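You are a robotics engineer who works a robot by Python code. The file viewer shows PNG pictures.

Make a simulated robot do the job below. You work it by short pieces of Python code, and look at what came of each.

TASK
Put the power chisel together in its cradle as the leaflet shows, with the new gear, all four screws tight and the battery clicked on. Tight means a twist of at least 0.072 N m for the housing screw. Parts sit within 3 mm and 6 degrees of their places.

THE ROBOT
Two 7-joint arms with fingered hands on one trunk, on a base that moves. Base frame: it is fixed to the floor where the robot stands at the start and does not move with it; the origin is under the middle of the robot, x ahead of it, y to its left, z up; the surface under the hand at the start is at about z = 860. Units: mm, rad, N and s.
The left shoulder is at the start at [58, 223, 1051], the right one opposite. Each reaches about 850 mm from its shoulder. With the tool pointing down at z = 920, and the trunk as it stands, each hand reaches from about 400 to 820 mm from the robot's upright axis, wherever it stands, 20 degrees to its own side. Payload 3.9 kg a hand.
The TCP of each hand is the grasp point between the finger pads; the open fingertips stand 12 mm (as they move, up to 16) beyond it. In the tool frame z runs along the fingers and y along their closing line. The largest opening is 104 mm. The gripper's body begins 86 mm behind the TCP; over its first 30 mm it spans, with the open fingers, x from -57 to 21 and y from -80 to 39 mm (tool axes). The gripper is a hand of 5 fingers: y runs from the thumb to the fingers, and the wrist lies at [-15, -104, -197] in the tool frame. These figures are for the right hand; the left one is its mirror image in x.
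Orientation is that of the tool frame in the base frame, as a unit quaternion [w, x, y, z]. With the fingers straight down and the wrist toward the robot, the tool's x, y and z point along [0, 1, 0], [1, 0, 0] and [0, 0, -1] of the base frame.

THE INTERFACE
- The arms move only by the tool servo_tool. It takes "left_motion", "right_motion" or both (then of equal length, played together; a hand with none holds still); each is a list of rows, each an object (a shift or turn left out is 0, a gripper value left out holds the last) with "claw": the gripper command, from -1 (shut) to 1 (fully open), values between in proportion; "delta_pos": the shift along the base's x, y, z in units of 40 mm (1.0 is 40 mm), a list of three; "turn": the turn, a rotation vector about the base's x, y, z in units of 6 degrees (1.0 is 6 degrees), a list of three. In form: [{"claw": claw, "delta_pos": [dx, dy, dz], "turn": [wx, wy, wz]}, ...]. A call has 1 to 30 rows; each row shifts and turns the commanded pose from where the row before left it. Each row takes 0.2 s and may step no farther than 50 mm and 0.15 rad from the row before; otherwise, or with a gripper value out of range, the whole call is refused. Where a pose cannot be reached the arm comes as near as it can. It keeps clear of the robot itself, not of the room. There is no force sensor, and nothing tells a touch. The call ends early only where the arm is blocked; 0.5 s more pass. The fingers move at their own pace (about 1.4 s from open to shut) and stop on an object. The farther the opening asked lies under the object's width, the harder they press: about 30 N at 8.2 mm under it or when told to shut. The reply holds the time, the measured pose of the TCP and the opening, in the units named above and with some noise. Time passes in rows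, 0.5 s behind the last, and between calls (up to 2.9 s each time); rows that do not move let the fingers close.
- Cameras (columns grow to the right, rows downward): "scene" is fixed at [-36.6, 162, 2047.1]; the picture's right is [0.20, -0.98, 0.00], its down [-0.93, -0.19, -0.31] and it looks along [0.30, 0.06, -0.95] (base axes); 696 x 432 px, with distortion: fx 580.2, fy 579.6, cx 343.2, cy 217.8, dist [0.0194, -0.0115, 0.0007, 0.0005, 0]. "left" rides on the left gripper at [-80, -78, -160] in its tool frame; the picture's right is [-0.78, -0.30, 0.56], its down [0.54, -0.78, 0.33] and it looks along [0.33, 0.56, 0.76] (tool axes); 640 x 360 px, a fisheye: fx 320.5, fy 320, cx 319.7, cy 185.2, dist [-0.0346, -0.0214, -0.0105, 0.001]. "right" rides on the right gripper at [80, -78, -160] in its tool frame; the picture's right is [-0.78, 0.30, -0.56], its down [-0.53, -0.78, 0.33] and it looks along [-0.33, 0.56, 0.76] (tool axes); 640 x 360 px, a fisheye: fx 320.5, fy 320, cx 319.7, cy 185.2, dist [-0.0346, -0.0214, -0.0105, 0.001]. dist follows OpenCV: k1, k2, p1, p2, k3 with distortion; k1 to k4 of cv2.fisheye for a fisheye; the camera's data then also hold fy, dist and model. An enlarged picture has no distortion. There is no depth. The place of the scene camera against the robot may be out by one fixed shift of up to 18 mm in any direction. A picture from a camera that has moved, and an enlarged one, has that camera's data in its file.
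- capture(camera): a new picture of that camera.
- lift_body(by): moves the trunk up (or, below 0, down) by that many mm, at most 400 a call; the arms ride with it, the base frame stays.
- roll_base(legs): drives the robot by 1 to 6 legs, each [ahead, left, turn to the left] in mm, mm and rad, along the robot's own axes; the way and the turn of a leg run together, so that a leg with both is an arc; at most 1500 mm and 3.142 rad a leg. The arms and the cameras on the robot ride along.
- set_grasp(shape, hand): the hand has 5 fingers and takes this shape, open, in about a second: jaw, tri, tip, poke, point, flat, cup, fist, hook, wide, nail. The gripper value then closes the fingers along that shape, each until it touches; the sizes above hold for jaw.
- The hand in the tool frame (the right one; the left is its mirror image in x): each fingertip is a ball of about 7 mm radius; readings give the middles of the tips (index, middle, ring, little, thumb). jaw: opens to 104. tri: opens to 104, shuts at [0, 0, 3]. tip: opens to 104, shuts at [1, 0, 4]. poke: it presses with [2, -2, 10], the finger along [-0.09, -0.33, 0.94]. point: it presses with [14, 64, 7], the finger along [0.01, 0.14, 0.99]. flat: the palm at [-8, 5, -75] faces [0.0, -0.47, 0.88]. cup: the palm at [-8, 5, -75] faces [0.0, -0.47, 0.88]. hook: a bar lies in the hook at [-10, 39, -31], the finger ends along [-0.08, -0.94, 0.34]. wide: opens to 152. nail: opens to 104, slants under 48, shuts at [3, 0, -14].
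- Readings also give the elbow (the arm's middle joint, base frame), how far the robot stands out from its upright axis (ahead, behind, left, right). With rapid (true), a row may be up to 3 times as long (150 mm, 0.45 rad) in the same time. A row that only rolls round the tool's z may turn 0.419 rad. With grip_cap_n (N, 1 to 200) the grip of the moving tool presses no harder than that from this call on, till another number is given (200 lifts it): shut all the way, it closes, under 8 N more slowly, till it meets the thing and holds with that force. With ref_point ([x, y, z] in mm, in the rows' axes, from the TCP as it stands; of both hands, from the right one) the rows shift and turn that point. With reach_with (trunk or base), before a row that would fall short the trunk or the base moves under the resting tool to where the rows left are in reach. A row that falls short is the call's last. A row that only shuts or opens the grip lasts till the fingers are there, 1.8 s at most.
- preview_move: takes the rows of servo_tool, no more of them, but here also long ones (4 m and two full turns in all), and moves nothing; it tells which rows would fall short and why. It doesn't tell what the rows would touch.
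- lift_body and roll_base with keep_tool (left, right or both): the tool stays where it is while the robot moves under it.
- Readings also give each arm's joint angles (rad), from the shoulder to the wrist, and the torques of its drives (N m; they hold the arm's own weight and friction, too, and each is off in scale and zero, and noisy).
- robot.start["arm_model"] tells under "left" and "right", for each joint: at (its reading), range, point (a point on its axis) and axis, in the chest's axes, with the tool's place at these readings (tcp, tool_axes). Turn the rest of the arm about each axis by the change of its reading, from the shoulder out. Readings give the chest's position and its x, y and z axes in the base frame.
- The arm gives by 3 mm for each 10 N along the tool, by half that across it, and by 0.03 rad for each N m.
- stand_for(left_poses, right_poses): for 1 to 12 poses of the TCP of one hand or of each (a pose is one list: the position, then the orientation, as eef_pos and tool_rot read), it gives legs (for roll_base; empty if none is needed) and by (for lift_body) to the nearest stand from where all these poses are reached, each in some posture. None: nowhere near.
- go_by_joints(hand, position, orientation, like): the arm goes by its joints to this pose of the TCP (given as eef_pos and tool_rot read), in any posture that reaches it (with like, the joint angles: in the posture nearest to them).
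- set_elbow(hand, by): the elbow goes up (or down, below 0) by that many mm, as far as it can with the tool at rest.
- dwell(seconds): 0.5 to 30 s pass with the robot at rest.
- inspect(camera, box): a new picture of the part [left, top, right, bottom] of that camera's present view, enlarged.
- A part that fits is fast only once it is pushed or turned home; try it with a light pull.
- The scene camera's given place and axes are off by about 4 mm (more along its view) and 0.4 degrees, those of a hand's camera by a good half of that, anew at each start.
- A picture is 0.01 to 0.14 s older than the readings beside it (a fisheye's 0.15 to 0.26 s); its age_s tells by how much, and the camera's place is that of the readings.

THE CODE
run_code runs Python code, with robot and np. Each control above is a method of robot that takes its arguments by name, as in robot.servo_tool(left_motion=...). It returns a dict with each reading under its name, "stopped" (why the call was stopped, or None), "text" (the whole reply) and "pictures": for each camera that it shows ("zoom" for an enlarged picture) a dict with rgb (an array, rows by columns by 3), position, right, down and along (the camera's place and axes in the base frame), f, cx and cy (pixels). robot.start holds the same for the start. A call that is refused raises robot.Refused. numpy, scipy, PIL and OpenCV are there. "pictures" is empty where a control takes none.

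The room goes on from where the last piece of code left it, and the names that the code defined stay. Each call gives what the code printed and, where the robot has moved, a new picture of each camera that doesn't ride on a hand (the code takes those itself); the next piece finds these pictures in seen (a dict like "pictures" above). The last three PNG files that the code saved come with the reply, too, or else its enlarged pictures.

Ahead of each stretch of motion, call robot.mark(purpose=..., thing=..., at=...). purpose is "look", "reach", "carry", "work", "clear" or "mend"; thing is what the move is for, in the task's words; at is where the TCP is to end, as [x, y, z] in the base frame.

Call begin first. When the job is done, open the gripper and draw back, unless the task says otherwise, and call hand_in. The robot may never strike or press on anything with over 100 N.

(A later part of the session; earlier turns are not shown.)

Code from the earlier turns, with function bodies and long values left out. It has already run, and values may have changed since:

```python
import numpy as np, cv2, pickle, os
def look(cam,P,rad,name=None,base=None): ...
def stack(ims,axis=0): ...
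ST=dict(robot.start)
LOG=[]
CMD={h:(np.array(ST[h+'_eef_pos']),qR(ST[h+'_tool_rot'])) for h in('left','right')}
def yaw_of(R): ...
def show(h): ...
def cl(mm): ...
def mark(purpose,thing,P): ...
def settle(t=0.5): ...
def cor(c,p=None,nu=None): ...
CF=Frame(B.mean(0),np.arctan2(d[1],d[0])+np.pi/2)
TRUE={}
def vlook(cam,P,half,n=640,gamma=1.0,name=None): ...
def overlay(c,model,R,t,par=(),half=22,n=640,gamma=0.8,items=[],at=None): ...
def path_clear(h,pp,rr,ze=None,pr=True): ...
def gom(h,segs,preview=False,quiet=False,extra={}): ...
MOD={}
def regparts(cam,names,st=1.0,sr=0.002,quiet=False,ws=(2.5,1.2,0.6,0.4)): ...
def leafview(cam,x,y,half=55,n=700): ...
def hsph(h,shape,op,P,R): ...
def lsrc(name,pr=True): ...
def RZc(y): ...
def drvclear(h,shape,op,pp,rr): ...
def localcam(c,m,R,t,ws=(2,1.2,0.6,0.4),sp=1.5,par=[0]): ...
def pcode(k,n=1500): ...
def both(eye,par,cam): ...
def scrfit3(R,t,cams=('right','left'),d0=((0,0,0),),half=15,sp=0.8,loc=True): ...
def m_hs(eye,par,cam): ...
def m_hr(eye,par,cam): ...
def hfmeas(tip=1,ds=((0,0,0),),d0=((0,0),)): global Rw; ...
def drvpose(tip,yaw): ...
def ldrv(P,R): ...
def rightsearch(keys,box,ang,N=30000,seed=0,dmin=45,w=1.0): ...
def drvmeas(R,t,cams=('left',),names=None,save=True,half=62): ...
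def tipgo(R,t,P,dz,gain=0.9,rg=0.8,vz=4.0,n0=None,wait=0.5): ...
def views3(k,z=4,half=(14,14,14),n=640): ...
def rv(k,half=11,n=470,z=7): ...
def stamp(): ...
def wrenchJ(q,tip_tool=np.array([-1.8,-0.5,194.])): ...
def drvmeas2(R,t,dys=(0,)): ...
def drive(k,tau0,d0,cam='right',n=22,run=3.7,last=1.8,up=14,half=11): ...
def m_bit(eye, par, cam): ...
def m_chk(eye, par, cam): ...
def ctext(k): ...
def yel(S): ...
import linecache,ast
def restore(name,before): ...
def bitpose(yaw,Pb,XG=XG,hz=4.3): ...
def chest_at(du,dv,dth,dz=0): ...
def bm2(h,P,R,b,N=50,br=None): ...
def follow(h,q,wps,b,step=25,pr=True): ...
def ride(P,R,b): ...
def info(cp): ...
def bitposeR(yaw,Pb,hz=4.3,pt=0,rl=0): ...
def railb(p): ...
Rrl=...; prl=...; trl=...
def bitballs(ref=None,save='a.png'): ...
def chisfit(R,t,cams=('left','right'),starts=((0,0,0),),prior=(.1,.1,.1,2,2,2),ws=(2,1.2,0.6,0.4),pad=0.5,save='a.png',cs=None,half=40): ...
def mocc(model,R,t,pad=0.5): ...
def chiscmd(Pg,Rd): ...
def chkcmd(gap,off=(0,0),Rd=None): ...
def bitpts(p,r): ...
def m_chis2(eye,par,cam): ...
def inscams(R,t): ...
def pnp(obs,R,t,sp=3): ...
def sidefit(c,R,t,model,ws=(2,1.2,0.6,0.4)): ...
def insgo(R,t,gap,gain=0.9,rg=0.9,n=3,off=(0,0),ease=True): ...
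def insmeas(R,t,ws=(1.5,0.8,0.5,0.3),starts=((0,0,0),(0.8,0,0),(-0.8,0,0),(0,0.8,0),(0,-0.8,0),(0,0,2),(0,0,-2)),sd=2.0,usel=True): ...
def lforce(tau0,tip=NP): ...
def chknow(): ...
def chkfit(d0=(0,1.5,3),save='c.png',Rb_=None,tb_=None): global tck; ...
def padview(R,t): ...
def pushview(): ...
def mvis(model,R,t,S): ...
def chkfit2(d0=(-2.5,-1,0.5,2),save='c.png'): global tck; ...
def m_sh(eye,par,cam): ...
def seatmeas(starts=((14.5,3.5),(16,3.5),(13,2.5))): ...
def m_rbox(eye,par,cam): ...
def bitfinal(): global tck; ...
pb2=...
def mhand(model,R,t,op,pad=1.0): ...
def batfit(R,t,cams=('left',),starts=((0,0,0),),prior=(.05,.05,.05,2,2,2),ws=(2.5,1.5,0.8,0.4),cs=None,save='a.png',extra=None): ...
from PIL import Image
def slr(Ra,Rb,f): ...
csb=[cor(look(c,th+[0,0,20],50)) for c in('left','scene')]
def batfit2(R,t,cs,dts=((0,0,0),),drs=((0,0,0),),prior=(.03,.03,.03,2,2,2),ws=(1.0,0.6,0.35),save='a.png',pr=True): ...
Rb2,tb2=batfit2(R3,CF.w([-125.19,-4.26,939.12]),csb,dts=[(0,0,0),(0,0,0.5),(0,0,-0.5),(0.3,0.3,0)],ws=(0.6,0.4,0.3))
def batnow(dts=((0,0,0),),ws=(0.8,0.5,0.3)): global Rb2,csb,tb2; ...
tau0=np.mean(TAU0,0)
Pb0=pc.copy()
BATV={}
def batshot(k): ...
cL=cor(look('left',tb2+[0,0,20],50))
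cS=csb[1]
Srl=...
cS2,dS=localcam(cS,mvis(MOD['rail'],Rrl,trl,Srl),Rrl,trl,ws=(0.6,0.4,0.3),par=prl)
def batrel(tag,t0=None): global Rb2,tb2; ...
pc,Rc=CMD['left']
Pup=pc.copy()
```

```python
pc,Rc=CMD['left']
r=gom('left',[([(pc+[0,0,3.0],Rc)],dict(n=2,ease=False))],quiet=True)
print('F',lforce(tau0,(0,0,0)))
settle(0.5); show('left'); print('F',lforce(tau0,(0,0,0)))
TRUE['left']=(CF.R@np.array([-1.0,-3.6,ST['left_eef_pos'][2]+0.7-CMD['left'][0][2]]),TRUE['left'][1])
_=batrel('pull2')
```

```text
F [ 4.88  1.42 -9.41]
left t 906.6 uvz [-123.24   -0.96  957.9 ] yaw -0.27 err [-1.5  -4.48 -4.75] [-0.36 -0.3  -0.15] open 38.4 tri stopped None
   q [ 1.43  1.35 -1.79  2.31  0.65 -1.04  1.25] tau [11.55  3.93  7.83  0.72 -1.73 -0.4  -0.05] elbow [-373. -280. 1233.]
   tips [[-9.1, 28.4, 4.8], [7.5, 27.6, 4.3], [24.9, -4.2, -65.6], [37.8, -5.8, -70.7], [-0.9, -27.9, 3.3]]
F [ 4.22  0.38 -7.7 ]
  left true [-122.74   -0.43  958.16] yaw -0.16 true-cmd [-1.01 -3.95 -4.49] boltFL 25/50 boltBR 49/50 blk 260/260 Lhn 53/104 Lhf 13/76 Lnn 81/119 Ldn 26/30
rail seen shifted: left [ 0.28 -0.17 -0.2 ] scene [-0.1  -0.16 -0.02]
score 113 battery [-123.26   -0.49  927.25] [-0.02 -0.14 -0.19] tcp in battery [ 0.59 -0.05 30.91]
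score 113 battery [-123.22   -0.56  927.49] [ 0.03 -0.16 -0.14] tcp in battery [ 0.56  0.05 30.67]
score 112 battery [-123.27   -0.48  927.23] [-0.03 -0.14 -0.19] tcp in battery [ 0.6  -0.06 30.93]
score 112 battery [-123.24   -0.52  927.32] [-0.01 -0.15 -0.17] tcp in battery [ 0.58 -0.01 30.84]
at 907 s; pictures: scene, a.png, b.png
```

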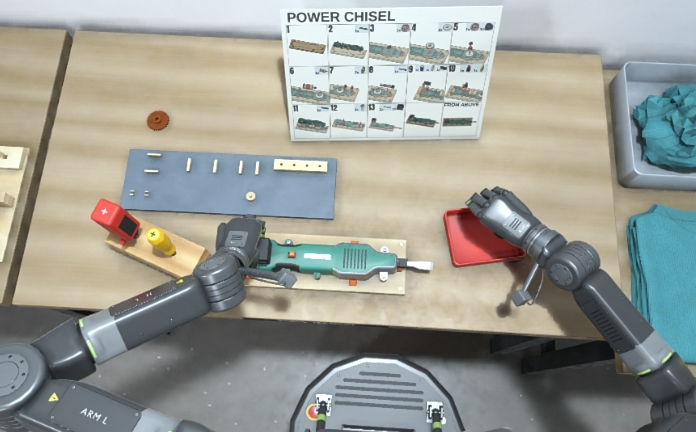

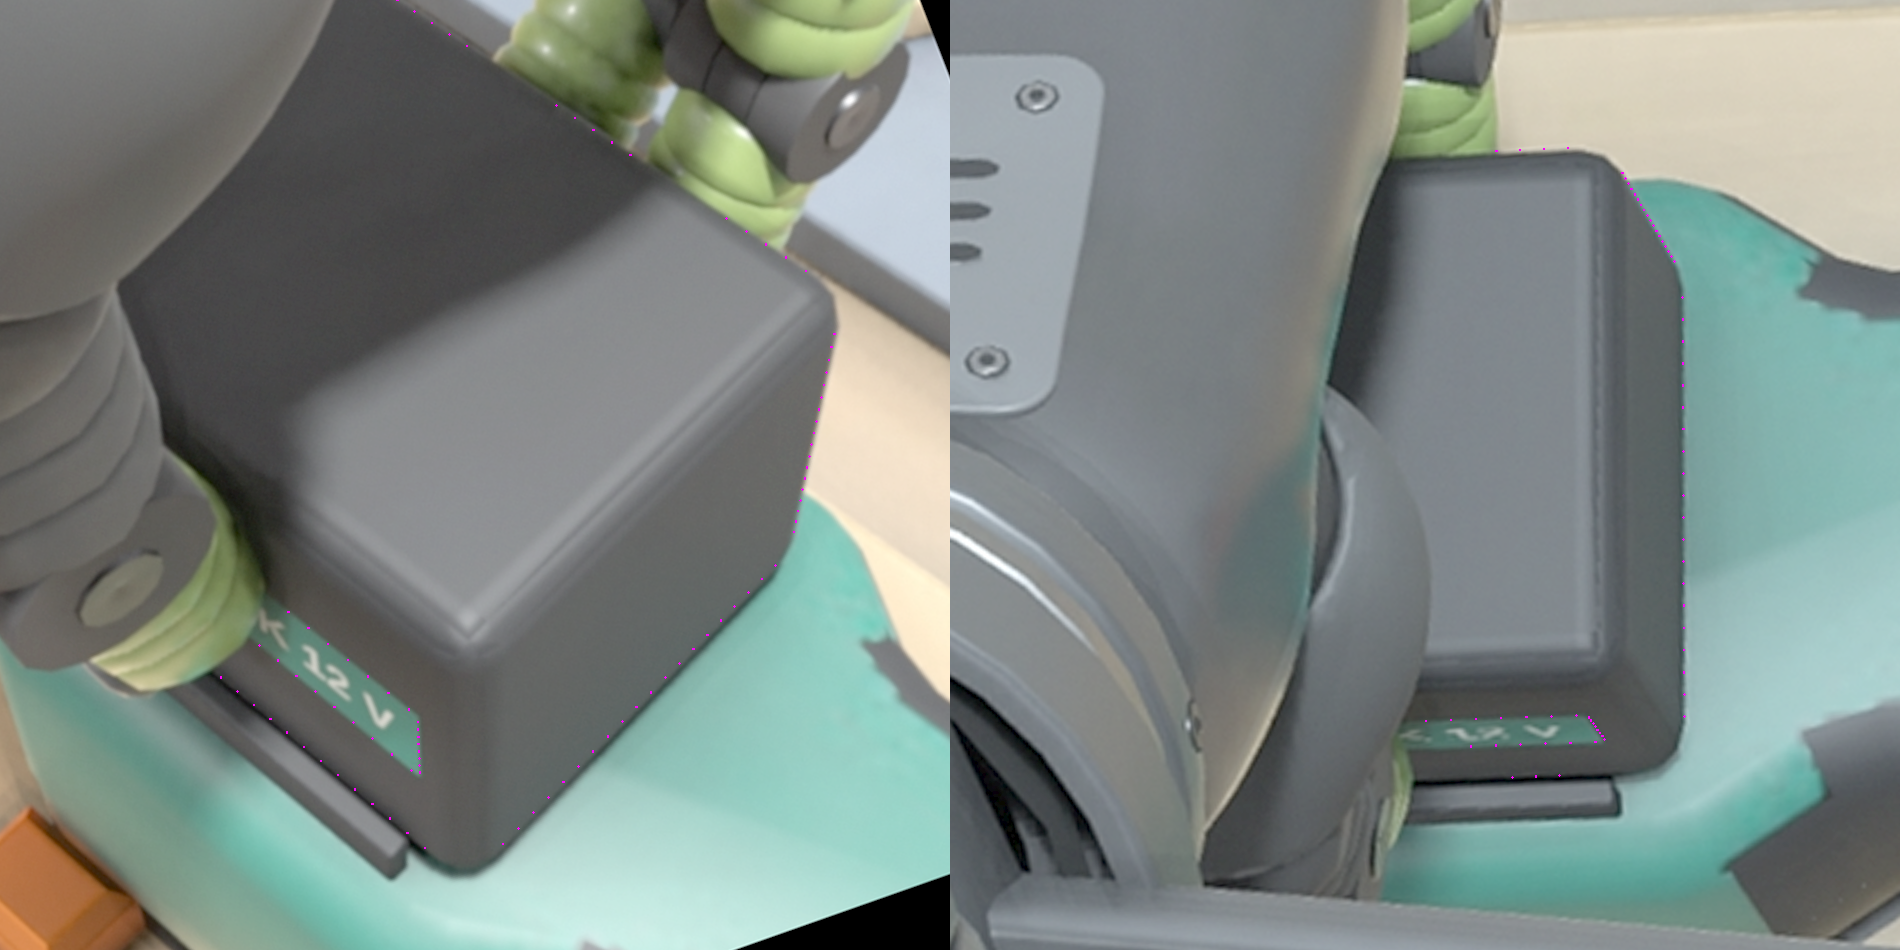

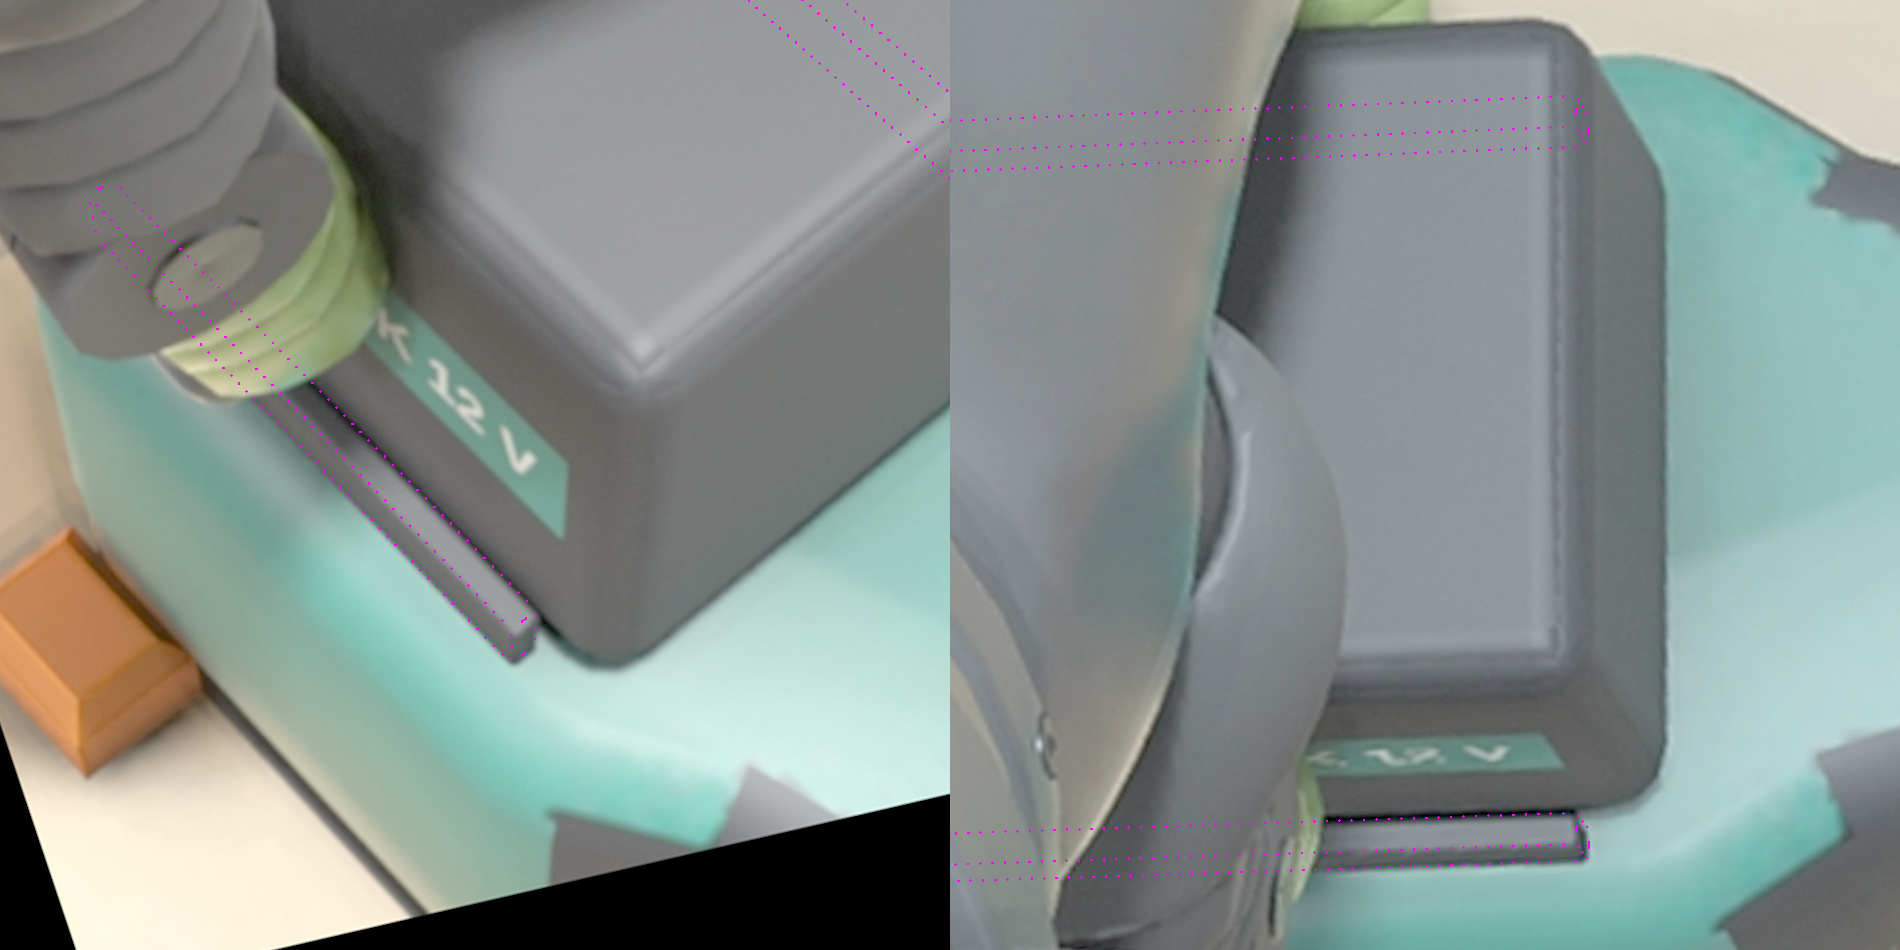

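```python
pc,Rc=CMD['left']
Pend=CF.w([-185,105,1025]); Rend=RZc(10)@Rc if 'RZc' in globals() else Rc
print(yaw_of(Rend),Rend[:,2])
segs=[([(pc+[0,0,-3.0],Rc)],dict(n=2,ease=False,claw=(cl(66),0,1))),([(pc+[0,0,24],Rc),(pc+CF.R@[-12,22,50],slr(Rc,Rend,0.25)),(Pend,Rend)],dict(vmax=30))]
pp,rr=gom('left',segs,preview=True)
print(np.array([CF.l(p) for p in pp]).round(0))
_=path_clear('left',pp,rr); drvclear('left','tri',66,pp,rr)
def batd(S):
    q=(S[:,:3]-CF.w([-123.3,-0.4,926.8+19.4]))@Rrl; return (np.linalg.norm(np.maximum(np.abs(q)-[27.9,23.1,19.4],0),axis=1)-S[:,3]).min()
print([round(batd(hsph('left','tri',66,p+CF.R@[-1,-3.6,-3],r)),1) for p,r in zip(pp,rr)])
```

```text
-71.98785951624022 [ 0.02 -0.01 -1.  ]
15 rows: every row is in reach
[[-122.    4.  963.]
 [-122.    4.  961.]
 [-122.    4.  960.]
 [-122.    4.  974.]
 [-123.    5.  995.]
 [-127.   14. 1006.]
 [-133.   25. 1012.]
 [-139.   34. 1015.]
 [-144.   43. 1018.]
 [-150.   52. 1020.]
 [-156.   62. 1022.]
 [-163.   72. 1023.]
 [-169.   82. 1024.]
 [-177.   93. 1025.]
 [-182.  101. 1025.]
 [-185.  105. 1025.]]
clr [98. 98. 98. 98. 98. 94. 89. 84. 81. 79. 78. 75. 75. 78. 83. 85.] 
margin [0.21 0.21 0.22 0.2  0.2  0.25 0.32 0.4  0.48 0.57 0.66 0.77 0.85 0.76 0.7  0.68] 
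elbow z [1235. 1234. 1234. 1238. 1244. 1247. 1249. 1250. 1251. 1252. 1252. 1252. 1251. 1249. 1247. 1247.] 
q end [ 1.55  1.13 -1.63  1.37  2.18 -1.16 -1.17]
red,yellow [(166, 98), (166, 98), (166, 97), (166, 98), (166, 102), (161, 102), (154, 103), (145, 102), (135, 97), (125, 89), (114, 83), (105, 80), (99, 79), (96, 83), (97, 87), (98, 90)]
[np.float64(9.0), np.float64(9.0), np.float64(9.0), np.float64(9.1), np.float64(19.5), np.float64(26.6), np.float64(32.2), np.float64(35.4), np.float64(39.9), np.float64(45.6), np.float64(52.5), np.float64(62.2), np.float64(74.1), np.float64(84.9), np.float64(88.8), np.float64(90.6)]
at 907 s; pictures: scene
```

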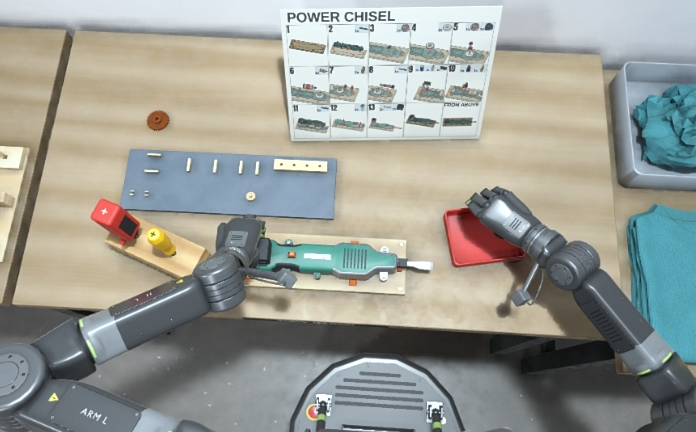

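```python
Pend=CF.w([-175,90,1025]); Rend=Rc
segs=[([(pc+[0,0,-3.0],Rc)],dict(n=3,ease=False,claw=cl(70))),([(pc+[0,0,24],Rc),(pc+CF.R@[-12,22,50],Rc),(Pend,Rend)],dict(vmax=30))]
pp,rr=gom('left',segs,preview=True)
o_=path_clear('left',pp,rr); drvclear('left','tri',70,pp,rr)
assert np.nanmin(o_[:,0])>50
mark('clear','battery',Pend)
r=gom('left',segs)
```

```text
9 rows: every row is in reach
clr [98. 98. 98. 98. 98. 95. 90. 85. 83. 83.] 
margin [0.21 0.21 0.21 0.22 0.2  0.21 0.3  0.41 0.49 0.53] 
elbow z [1235. 1235. 1234. 1234. 1238. 1245. 1249. 1251. 1252. 1252.] 
q end [ 1.59  1.29 -1.7   1.98  1.04 -1.    0.86]
red,yellow [(166, 98), (166, 98), (166, 98), (166, 97), (166, 98), (161, 101), (149, 97), (136, 95), (128, 98), (125, 100)]
left t 909.0 uvz [-177.38   86.69 1022.1 ] yaw -0.11 err [-2.38 -3.31 -2.9 ] [-0.03 -0.17  0.01] open 71.6 tri stopped None
   q [ 1.57  1.3  -1.68  1.99  1.02 -0.99  0.87] tau [ 9.88  1.07  5.87  0.43 -0.61  0.32  0.03] elbow [-366. -266. 1251.]
   tips [[-9.1, 42.4, 4.8], [8.9, 42.5, 4.4], [25.1, -7.1, -54.8], [35.9, -8.1, -61.5], [-0.2, -42.9, 3.1]]
at 909 s; pictures: scene
```

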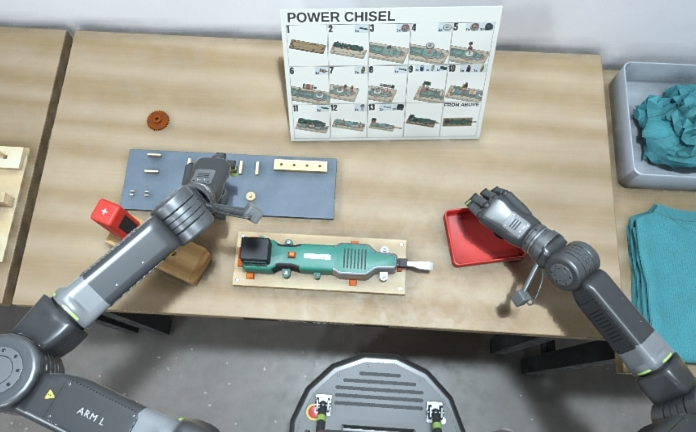

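```python
_=lsrc('bitfinal')
try: bitfinal()
except Exception as e: print('ERR',e)
import shutil,os
if os.path.exists('a.png'): shutil.copy('a.png','c.png')
ims=[leafview('right',x,0.12,half=55,n=630) for x in (0.5,0.7,0.9)]
ims2=[leafview('scene',x,0.14,half=55,n=630) for x in (0.5,0.7,0.9)]
stack([stack(ims,1),stack(ims2,1)],0).save('a.png')
v=vlook('scene',CF.w([30,0,915]),215,n=1900); I=Image.fromarray(v['rgb']).crop((0,600,1900,1300)); I.save('b.png')
```

```text
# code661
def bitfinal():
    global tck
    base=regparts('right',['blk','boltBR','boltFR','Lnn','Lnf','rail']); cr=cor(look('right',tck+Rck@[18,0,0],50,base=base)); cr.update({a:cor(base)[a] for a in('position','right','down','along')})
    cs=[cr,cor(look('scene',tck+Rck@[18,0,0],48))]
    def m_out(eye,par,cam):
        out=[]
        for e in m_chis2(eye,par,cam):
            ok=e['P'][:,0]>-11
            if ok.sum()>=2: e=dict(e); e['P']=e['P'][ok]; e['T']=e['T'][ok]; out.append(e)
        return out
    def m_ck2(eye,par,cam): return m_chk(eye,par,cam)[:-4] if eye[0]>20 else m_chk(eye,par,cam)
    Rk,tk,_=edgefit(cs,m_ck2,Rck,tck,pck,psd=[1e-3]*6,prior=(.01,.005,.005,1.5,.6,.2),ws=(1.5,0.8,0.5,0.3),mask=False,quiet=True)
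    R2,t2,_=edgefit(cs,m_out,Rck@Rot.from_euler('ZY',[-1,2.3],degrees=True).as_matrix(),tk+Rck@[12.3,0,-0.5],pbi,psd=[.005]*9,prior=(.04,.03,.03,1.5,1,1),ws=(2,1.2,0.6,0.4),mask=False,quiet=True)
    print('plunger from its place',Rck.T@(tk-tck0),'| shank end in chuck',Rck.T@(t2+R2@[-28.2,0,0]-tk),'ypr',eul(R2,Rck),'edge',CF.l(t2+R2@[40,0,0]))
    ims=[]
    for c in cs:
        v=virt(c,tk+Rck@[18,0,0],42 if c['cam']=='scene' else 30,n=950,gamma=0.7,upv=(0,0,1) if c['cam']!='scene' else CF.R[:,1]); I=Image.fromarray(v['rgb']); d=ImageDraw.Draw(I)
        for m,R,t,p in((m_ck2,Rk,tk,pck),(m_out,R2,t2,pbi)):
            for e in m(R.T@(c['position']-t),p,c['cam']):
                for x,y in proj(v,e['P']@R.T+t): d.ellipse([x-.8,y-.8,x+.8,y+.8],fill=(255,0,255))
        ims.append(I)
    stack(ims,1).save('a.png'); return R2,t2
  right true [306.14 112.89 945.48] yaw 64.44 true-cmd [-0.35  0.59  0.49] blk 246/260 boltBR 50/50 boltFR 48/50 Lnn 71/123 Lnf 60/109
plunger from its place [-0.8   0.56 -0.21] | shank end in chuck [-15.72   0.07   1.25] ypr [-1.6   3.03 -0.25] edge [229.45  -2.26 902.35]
at 909 s; pictures: c.png, a.png, b.png
```

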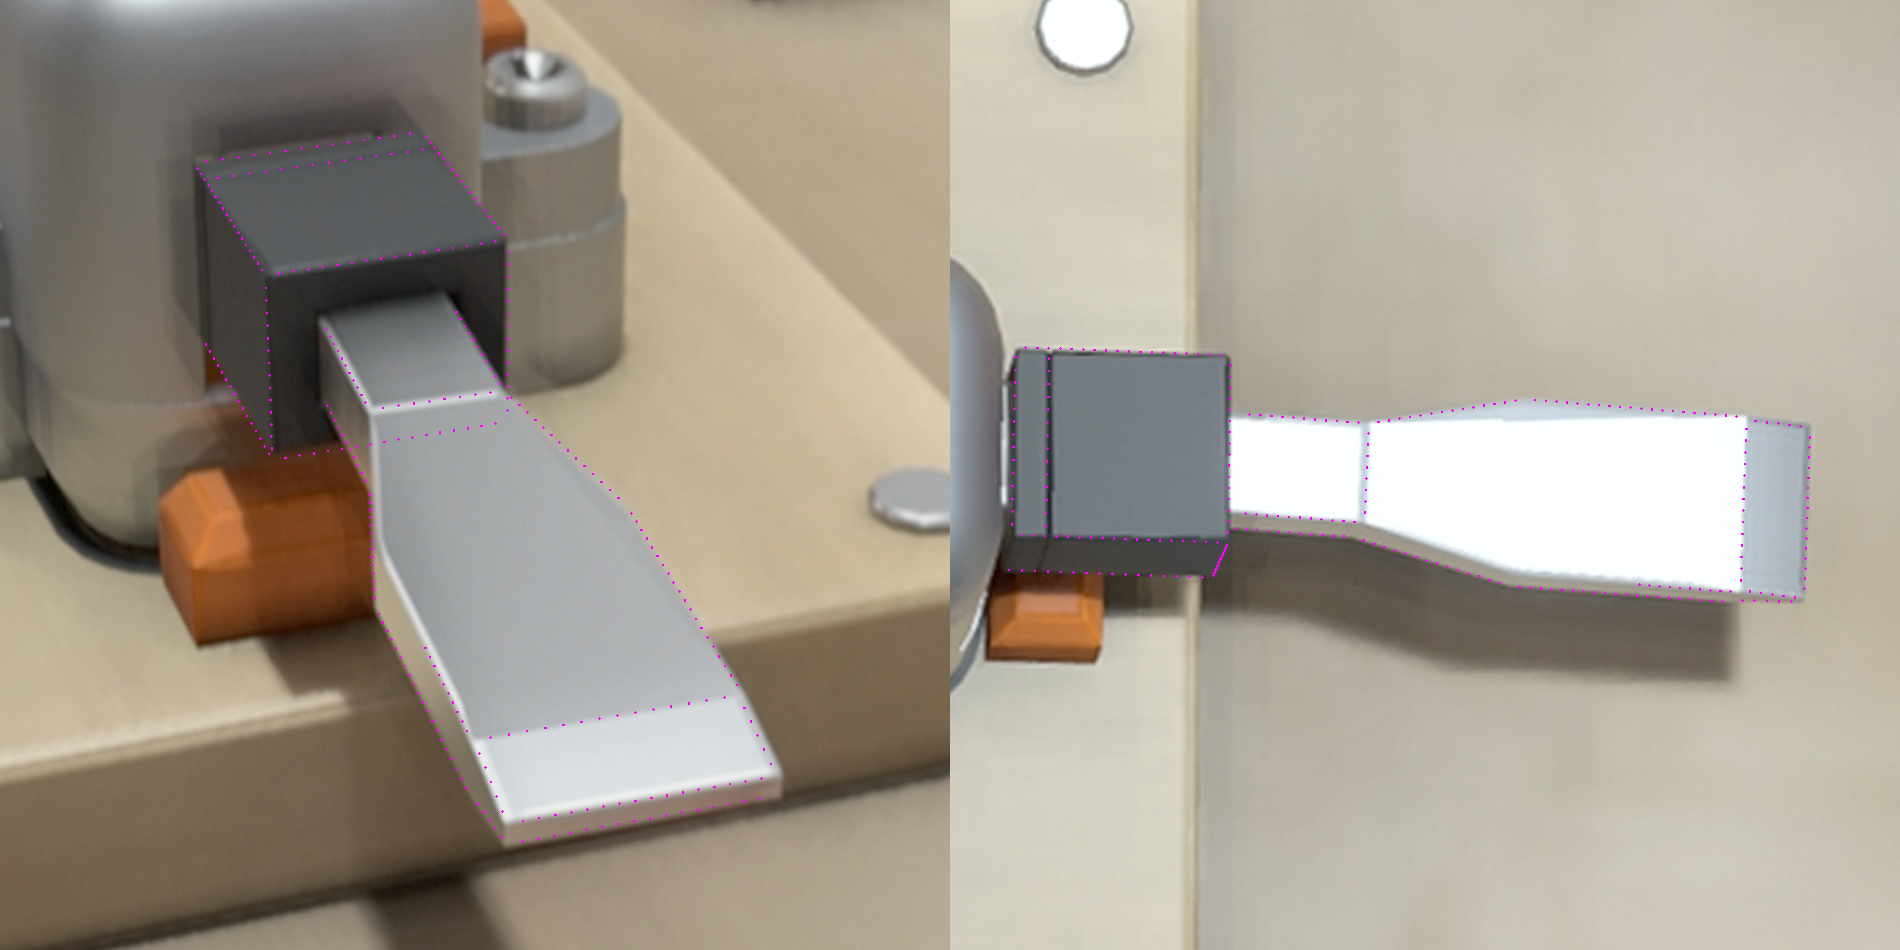

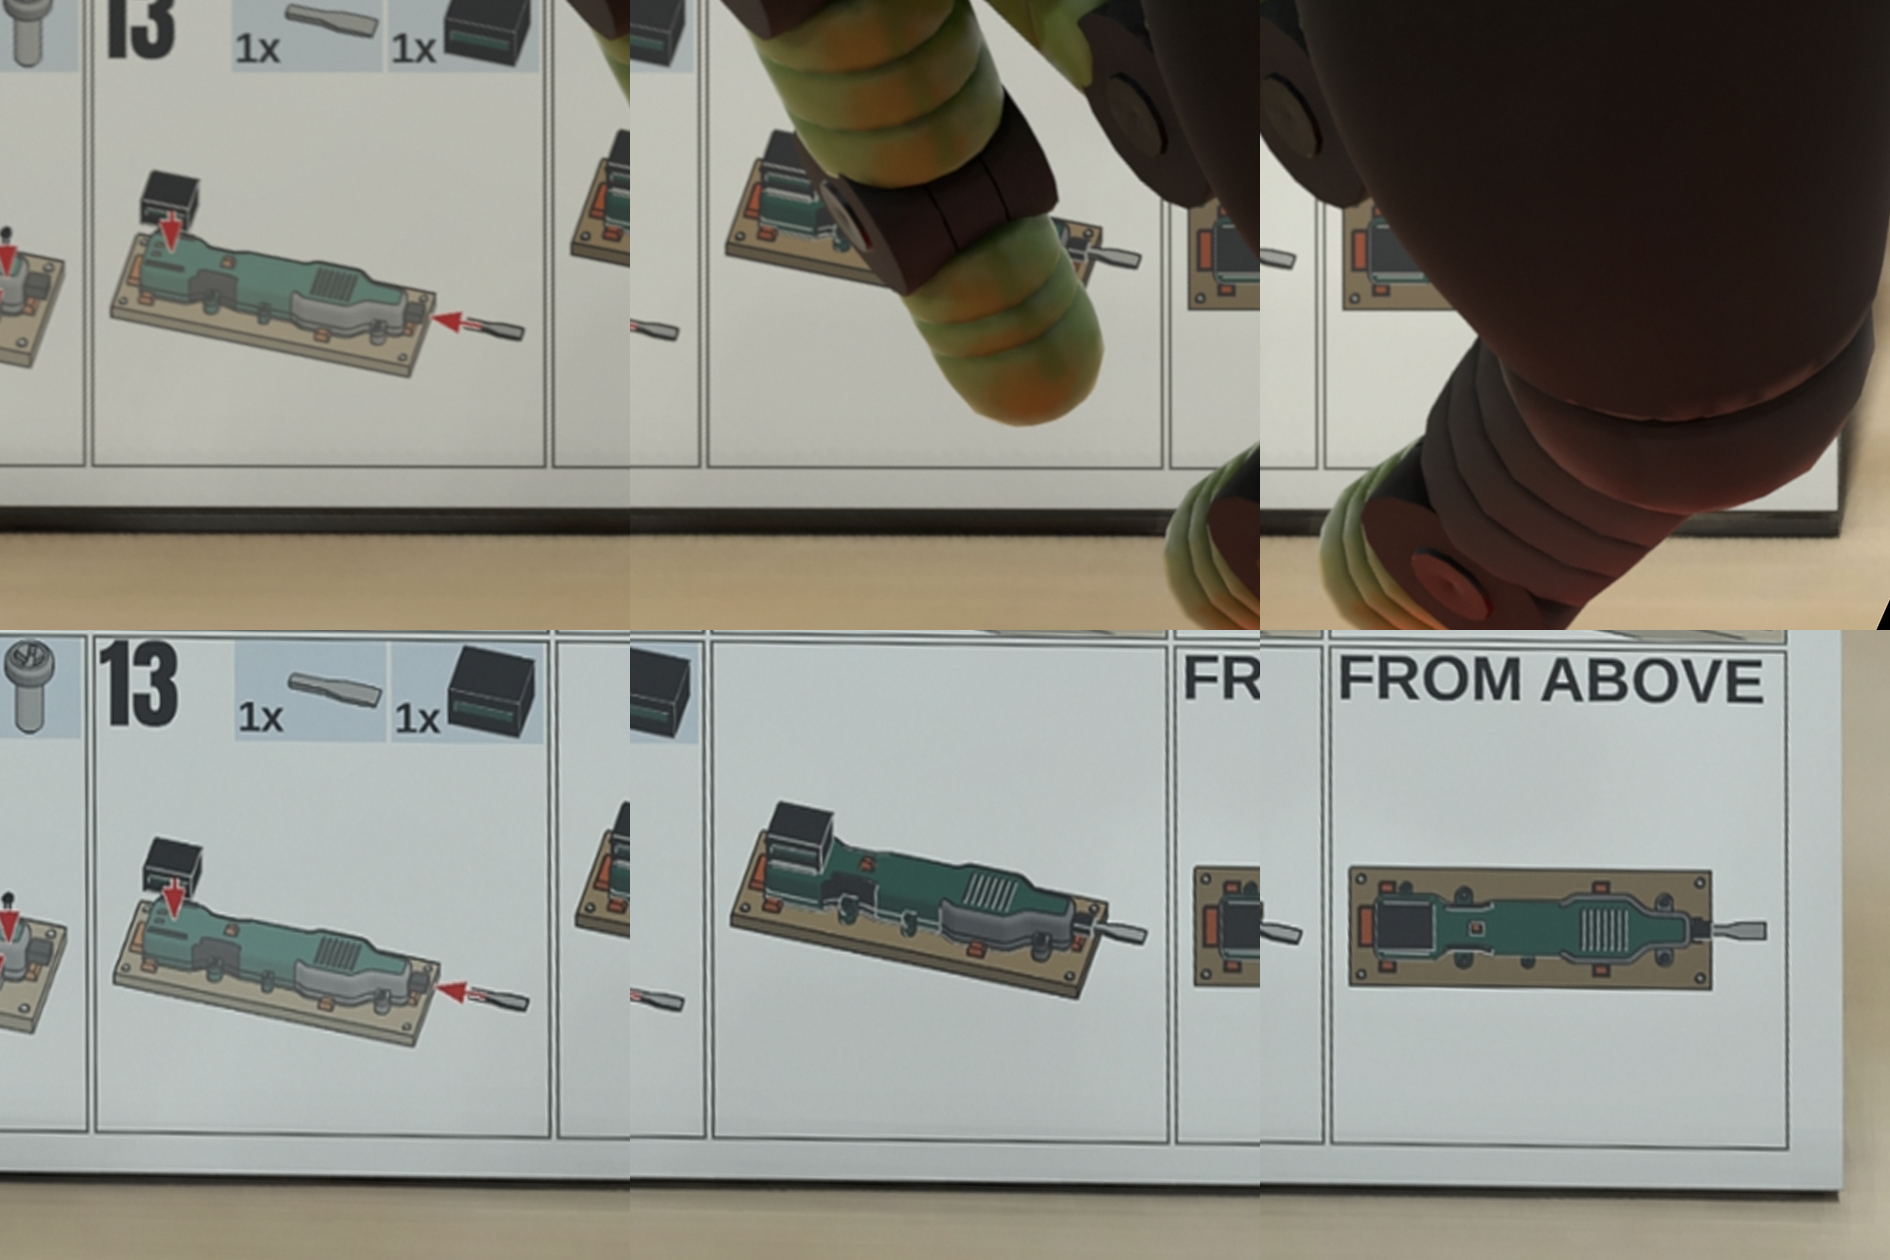

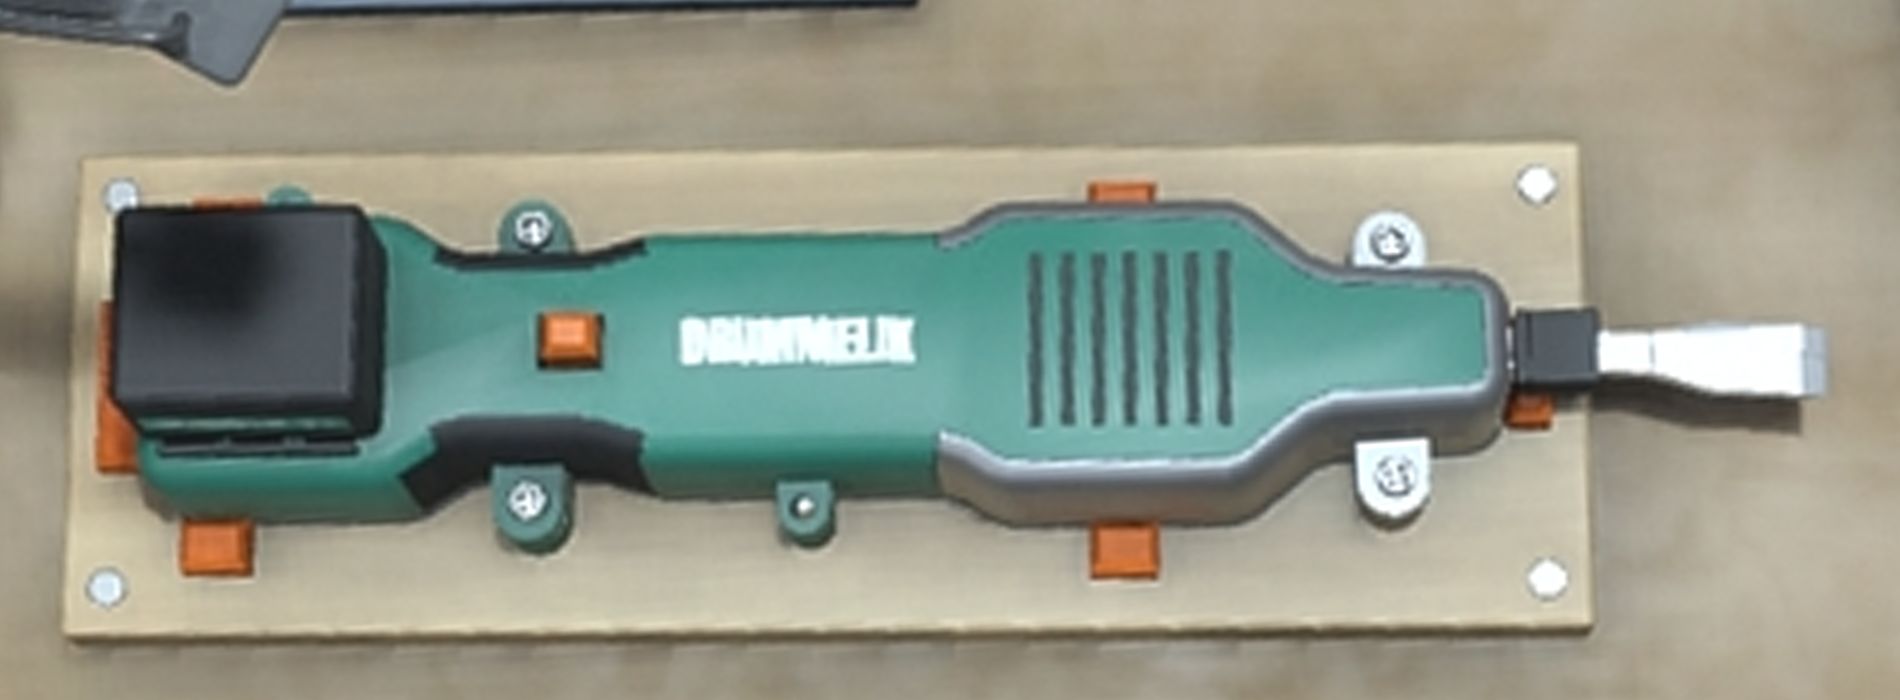

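```python
_=lsrc('pcode')
for k in range(636,650):
    try:
        print('-----',k); pcode(k)
    except Exception as e: print(k,e)
```

```text
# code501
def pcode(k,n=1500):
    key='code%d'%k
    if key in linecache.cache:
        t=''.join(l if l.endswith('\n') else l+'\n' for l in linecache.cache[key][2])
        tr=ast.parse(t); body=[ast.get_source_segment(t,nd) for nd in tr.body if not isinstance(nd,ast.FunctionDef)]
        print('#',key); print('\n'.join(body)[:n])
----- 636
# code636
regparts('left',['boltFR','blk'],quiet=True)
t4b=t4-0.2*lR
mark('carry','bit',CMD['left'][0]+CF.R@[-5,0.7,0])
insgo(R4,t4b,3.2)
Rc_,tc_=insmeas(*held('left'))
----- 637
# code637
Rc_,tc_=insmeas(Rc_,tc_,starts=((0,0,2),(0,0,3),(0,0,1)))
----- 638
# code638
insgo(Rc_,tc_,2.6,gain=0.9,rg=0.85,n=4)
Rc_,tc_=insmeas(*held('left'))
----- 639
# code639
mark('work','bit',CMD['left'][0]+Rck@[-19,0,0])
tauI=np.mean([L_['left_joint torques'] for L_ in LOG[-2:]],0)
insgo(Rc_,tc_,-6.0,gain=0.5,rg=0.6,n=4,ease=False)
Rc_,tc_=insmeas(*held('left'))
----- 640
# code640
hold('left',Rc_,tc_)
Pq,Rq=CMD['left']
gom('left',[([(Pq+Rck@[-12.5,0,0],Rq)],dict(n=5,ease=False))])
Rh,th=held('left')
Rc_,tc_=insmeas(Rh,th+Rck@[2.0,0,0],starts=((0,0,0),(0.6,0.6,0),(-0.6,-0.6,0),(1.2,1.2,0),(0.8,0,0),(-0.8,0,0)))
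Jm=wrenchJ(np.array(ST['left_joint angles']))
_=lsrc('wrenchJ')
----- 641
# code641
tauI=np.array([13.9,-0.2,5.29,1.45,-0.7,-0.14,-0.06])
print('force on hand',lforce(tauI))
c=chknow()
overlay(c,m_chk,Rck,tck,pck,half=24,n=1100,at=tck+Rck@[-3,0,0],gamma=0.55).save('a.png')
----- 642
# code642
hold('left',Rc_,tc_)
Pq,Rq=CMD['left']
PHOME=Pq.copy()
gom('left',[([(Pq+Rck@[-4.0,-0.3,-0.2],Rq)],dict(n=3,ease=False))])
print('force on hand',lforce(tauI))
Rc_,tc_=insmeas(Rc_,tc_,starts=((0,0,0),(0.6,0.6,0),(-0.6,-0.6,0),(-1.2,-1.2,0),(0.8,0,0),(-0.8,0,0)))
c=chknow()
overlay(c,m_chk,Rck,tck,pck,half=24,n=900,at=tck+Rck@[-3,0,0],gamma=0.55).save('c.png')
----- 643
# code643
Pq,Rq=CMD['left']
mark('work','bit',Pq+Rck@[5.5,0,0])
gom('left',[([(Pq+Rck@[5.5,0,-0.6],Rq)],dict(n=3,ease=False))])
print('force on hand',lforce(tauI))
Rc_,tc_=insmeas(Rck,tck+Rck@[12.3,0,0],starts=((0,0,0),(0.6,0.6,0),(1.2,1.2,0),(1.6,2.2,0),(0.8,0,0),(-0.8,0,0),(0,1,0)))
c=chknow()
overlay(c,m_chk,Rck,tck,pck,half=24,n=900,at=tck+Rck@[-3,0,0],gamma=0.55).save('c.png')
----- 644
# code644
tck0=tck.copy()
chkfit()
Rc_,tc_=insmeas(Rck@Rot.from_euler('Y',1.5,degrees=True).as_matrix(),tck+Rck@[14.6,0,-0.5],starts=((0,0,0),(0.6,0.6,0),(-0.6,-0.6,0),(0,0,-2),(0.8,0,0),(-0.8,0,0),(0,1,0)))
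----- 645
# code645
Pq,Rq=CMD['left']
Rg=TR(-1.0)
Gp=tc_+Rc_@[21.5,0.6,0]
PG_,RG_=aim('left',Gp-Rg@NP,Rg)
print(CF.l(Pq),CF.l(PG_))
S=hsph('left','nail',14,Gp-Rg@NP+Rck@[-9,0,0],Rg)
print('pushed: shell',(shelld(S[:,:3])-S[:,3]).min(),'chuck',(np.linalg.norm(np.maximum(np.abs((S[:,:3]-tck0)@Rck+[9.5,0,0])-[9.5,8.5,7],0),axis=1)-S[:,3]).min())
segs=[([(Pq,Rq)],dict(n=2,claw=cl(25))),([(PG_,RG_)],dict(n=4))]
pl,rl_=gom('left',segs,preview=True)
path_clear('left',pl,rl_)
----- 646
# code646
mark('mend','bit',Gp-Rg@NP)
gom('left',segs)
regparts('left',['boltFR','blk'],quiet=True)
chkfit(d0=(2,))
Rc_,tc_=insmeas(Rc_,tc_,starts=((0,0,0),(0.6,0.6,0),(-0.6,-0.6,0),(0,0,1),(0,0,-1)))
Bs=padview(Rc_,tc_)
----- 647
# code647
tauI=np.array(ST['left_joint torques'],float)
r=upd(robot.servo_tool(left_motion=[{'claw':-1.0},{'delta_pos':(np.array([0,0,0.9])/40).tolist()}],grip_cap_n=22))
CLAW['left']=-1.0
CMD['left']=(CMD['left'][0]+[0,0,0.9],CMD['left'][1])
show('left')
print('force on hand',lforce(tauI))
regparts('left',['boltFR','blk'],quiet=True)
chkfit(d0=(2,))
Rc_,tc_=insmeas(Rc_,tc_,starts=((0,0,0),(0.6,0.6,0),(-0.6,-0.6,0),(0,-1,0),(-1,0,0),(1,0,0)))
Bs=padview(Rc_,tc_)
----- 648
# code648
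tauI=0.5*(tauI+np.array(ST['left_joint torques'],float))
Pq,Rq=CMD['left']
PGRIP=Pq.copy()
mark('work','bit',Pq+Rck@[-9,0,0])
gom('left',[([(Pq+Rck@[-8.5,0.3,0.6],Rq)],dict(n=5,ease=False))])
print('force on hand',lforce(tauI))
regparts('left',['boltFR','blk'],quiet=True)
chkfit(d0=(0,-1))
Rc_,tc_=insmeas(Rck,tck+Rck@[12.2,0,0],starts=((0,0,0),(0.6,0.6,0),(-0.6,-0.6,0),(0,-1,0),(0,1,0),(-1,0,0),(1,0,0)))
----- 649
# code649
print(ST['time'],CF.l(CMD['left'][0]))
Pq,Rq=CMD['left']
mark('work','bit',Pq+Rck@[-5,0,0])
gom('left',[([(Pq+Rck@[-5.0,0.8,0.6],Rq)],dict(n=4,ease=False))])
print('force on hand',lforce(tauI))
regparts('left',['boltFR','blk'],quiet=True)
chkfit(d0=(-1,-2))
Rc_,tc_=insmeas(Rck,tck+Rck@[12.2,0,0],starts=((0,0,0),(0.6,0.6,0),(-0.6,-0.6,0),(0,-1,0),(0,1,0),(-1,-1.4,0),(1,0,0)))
at 909 s; pictures: none, as the robot has not moved
```

```python
for k in range(650,662):
    try:
        print('-----',k); pcode(k)
    except Exception as e: print(k,e)
```

```text
----- 650
# code650
Pq,Rq=CMD['left']
mark('work','bit',Pq+Rck@[9,0,0])
gom('left',[([(Pq+Rck@[9.0,0.3,-0.3],Rq)],dict(n=5,ease=False))])
print('force on hand',lforce(tauI))
regparts('left',['boltFR','blk'],quiet=True)
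chkfit(d0=(-2,-0.5,1,2))
Rc_,tc_=insmeas(Rck,tck+Rck@[13.5,0,0],starts=((0,0,0),(0.6,0.8,0),(-0.6,-0.8,0),(1.2,1.6,0),(1.8,2.4,0),(0,1,0)))
----- 651
# code651
Pq,Rq=CMD['left']
pe_,Re_=est('left')
Eg=tck+Rck@[55.3,-0.6,-2.0]
d=Eg+Rck@[12,0,0]-(pe_+Re_@NP)
print(CF.R.T@d)
mark('reach','bit',Pq+d)
segs=[([(Pq,Rq)],dict(n=2,claw=cl(25))),([(Pq+d,Rq)],dict(n=4))]
gom('left',segs,quiet=True)
regparts('left',['boltFR','blk'],quiet=True)
chkfit(d0=(0,1.5))
Rc_,tc_=insmeas(Rck@Rot.from_euler('Y',2.4,degrees=True).as_matrix(),tck+Rck@[15.3,-0.2,-0.7],starts=((0,0,0),(0.6,0.8,0),(-0.6,-0.8,0),(0,0,-1.5),(0,1,0),(-1,0,0)))
Bs=padview(Rc_,tc_)
----- 652
# code652
Pq,Rq=CMD['left']
d=Rck@[1.0,-0.5,0]
r=upd(robot.servo_tool(left_motion=[{'delta_pos':(d/40).tolist(),'claw':-1.0},{'claw':-1.0}],grip_cap_n=8))
CLAW['left']=-1.0
CMD['left']=(Pq+d,Rq)
show('left')
regparts('left',['boltFR','blk'],quiet=True)
regparts('right',['blk','boltBR','boltFR','Lnn','Lnf'],quiet=True)
Bs=padview(Rc_,tc_)
pe_,Re_=est('left')
stack([Image.fromarray(vlook(c,pe_+Re_@NP-Rck@[12,0,0],34,n=950,gamma=0.7)['rgb']) for c in('left','right')],1).save('a.png')
----- 653
# code653
tauI=np.array([14.1,-0.3,5.25,1.3,-0.7,-0.42,-0.04])
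Pq,Rq=CMD['left']
PEDGE=Pq.copy()
mark('work','bit',Pq+Rck@[-18,1.5,2.5])
gom('left',[([(Pq+Rck@[-2,0,0],Rq)],dict(n=3,ease=False)),([(Pq+Rck@[-6,0,0.3],Rq),(Pq+Rck@[-11,1.0,1.9],Rq),(Pq+Rck@[-15.5,1.4,2.4],Rq)],dict(n=6,ease=False))])
pushview()
----- 654
# code654
c=chkfit2()
cB=cor(look('right',tck+Rck@[25,0,0],40))
base=regparts('right',['blk','boltBR','boltFR','Lnn','Lnf'],quiet=True)
cB=cor(look('right',tck+Rck@[22,0,0],40,base=base))
cB.update({a:cor(base)[a] for a in('position','right','down','along')})
best=None
for dx in(14.5,16,17.5):
    for pt in(2,4,6):
        R1=Rck@Rot.from_euler('ZY',[-2,pt],degrees=True).as_matrix(); t1=tck+Rck@[dx,-0.3,-np.radians(pt)*(dx+6)+0.3]
        R2,t2,_=edgefit([cB],m_sh,R1,t1,pbi,psd=[.005]*9,prior=(.02,.03,.03,1.0,.4,.4),ws=(1.2,0.6,0.4,0.3),mask=False,quiet=True); sc=score([cB],m_sh,R2,t2,pbi)
        print(dx,pt,round(sc),Rck.T@(t2+R2@[-28.2,0,0]-tck),eul(R2,Rck))
        if best is None or sc>best[0]: best=(sc,R2,t2)
_,Rc_,tc_=best
overlay(cB,m_chis2,Rc_,tc_,pbi,half=32,n=1100,at=tck+Rck@[28,0,0],gamma=0.7).save('a.png')
regparts('left',['boltFR','blk'],quiet=True)
Bs=padview(Rc_,tc_)
print([CF.l(b) for b in Bs],CF.l(tc_+Rc_@[40,0,0]))
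----- 655
# code655
for k in('cam','plunger','pl0','g1','g2','brgA','yellow','cap','motor'):
    R,t,p=PART[k]; print(k,HF.l(t),eul(R,HF.R),p)
stack([leafview('scene',x,y,half=40,n=640) for x,y in((0.5,0.78),(0.7,0.78),(0.9,0.78))],1).save('a.png')
stack([leafview('scene',x,y,half=40,n=640) for x,y in((0.1,0.47),(0.3,0.47),(0.5,0.47))],1).save('b.png')
stack([leafview('scene',x,y,half=40,n=900) for x,y in((0.7,0.47),(0.9,0.47))],1).save('c.png')
----- 656
# code656
print({k:(HF.l(v[1]).round(1).tolist(),np.round(eul(v[0],HF.R),1).tolist(),np.round(v[2],1).tolist()) for k,v in PART.items() if k in('g1','g2','brgA','yellow','cap','motor','cam')})
stack([leafview('scene',x,y,half=42,n=640) for x,y in((0.5,0.74),(0.7,0.74),(0.9,0.74))],1).save('a.png')
stack([leafview('scene',x,y,half=42,n=640) for x,y in((0.1,0.45),(0.3,0.45),(0.5,0.45))],1).save('b.png')
stack([leafview('scene',x,y,half=42,n=900) for x,y in((0.7,0.45),(0.9,0.45))],1).save('c.png')
----- 657
# code657
Pq,Rq=CMD['left']
mark('mend','bit',Pq+Rck@[8.5,0.8,-5.8])
gom('left',[([(Pq+Rck@[6.5,0.3,-0.5],Rq),(Pq+Rck@[8.5,0.8,-5.8],Rq)],dict(n=4))])
print('force on hand',lforce(tauI))
Rc_,tc_=seatmeas()
----- 658
# code658
Pq,Rq=CMD['left']
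mark('work','bit',Pq+Rck@[-6.8,0.6,2.4])
gom('left',[([(Pq+Rck@[-2.5,0,0.3],Rq),(Pq+Rck@[-6.8,0.6,2.4],Rq)],dict(n=6,ease=False))])
print('force on hand',lforce(tauI))
Rc_,tc_=seatmeas(starts=((12.2,0),(12.2,2),(14,1),(15.5,3),(12.2,-2)))
----- 659
# code659
regparts('left',['boltFR','blk'],quiet=True)
regparts('right',['blk','boltBR','boltFR','Lnn','Lnf'],quiet=True)
BATV={c:cor(look(c,tbat+[0,0,20],48)) for c in('scene','left','right')}
pb2=np.array([55.5,46,41,3,21,16,25.5])
stack([overlay(c,m_rbox,RZc(30.4),np.r_[tbat[:2],859.7],pb2,half=42,n=640,at=tbat+[0,0,20],gamma=0.6) for c in BATV.values()],1).save('a.png')
for pt in(0,5,10):
    print(pt,[(round(float(m),2),None if q is None else q.round(1).tolist()) for m,q in(bm2('left',P,R,(0,0,0)) for P,R in((tbat+[0,0,26],TR(30.4,pt)),(trl+[0,0,26],TR(0,pt))))])
----- 660
# code660
Pq,Rq=CMD['left']
segs=[([(Pq+Rck@[9,0,0],Rq)],dict(n=2)),([(Pq+Rck@[11,3,22],Rq),(CF.w([225,25,955]),TR(0)),(CF.w([130,75,1000]),TR(4)),(CF.w([0,130,1015]),TR(12))],dict(vmax=32))]
pl,rl_=gom('left',segs,preview=True)
ol=path_clear('left',pl,rl_)
SR_=hsph('right','tip',14,*est('right'))
BP_=tck+np.array([[x,y,-0.04*x] for x in range(0,53,2) for y in(-7,0,7)])@Rck.T
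print('hands',[round(float(sdist(hsph('left','nail',2,p+TRUE['left'][0],r),SR_))) for p,r in zip(pl,rl_)])
print('bit',[round(float(sdist(hsph('left','nail',2,p+TRUE['left'][0],r),np.c_[BP_,np.full(len(BP_),1.0)]))) for p,r in zip(pl,rl_)])
print('shell',[round(float((shelld(S[:,:3])-S[:,3]).min())) for S in(hsph('left','nail',2,p+TRUE['left'][0],r) for p,r in zip(pl,rl_))])
----- 661
# code661
segs[0]=([(Pq+Rck@[10,0,0],Rq)],dict(n=3))
mark('clear','bit',CF.w([0,130,1015]))
gom('left',segs,extra={'grip_cap_n':200} if False else {})
mark('reach','battery',tbat+[0,0,26])
shape('left','tri')
show('left')
regparts('left',['boltFR','boltBR','boltFL','boltBL','blk','rail'])
BITF=bitfinal()
BATV={c:cor(look(c,tbat+[0,0,20],48)) for c in('scene','left','right')}
stack([overlay(c,m_rbox,RZc(30.4),np.r_[tbat[:2],859.7],pb2,half=42,n=640,at=tbat+[0,0,20],gamma=0.6) for c in BATV.values()],1).save('b.png')
at 909 s; pictures: none, as the robot has not moved
```

```python
import re
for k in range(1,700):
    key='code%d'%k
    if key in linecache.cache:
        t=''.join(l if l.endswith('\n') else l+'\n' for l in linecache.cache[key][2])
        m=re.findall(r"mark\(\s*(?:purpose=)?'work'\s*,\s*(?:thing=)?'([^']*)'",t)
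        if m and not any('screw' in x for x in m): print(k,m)
print(len(LOG),list(LOG[-1].keys())[:40])
```

```text
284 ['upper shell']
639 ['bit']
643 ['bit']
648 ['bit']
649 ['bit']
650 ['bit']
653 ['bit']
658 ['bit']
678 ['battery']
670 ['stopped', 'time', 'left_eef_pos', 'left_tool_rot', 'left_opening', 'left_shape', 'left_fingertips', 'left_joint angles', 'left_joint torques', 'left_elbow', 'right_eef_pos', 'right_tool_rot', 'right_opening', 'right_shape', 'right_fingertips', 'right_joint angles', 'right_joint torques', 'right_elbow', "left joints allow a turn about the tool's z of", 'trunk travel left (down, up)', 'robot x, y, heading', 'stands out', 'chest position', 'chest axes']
at 909 s; pictures: none, as the robot has not moved
```

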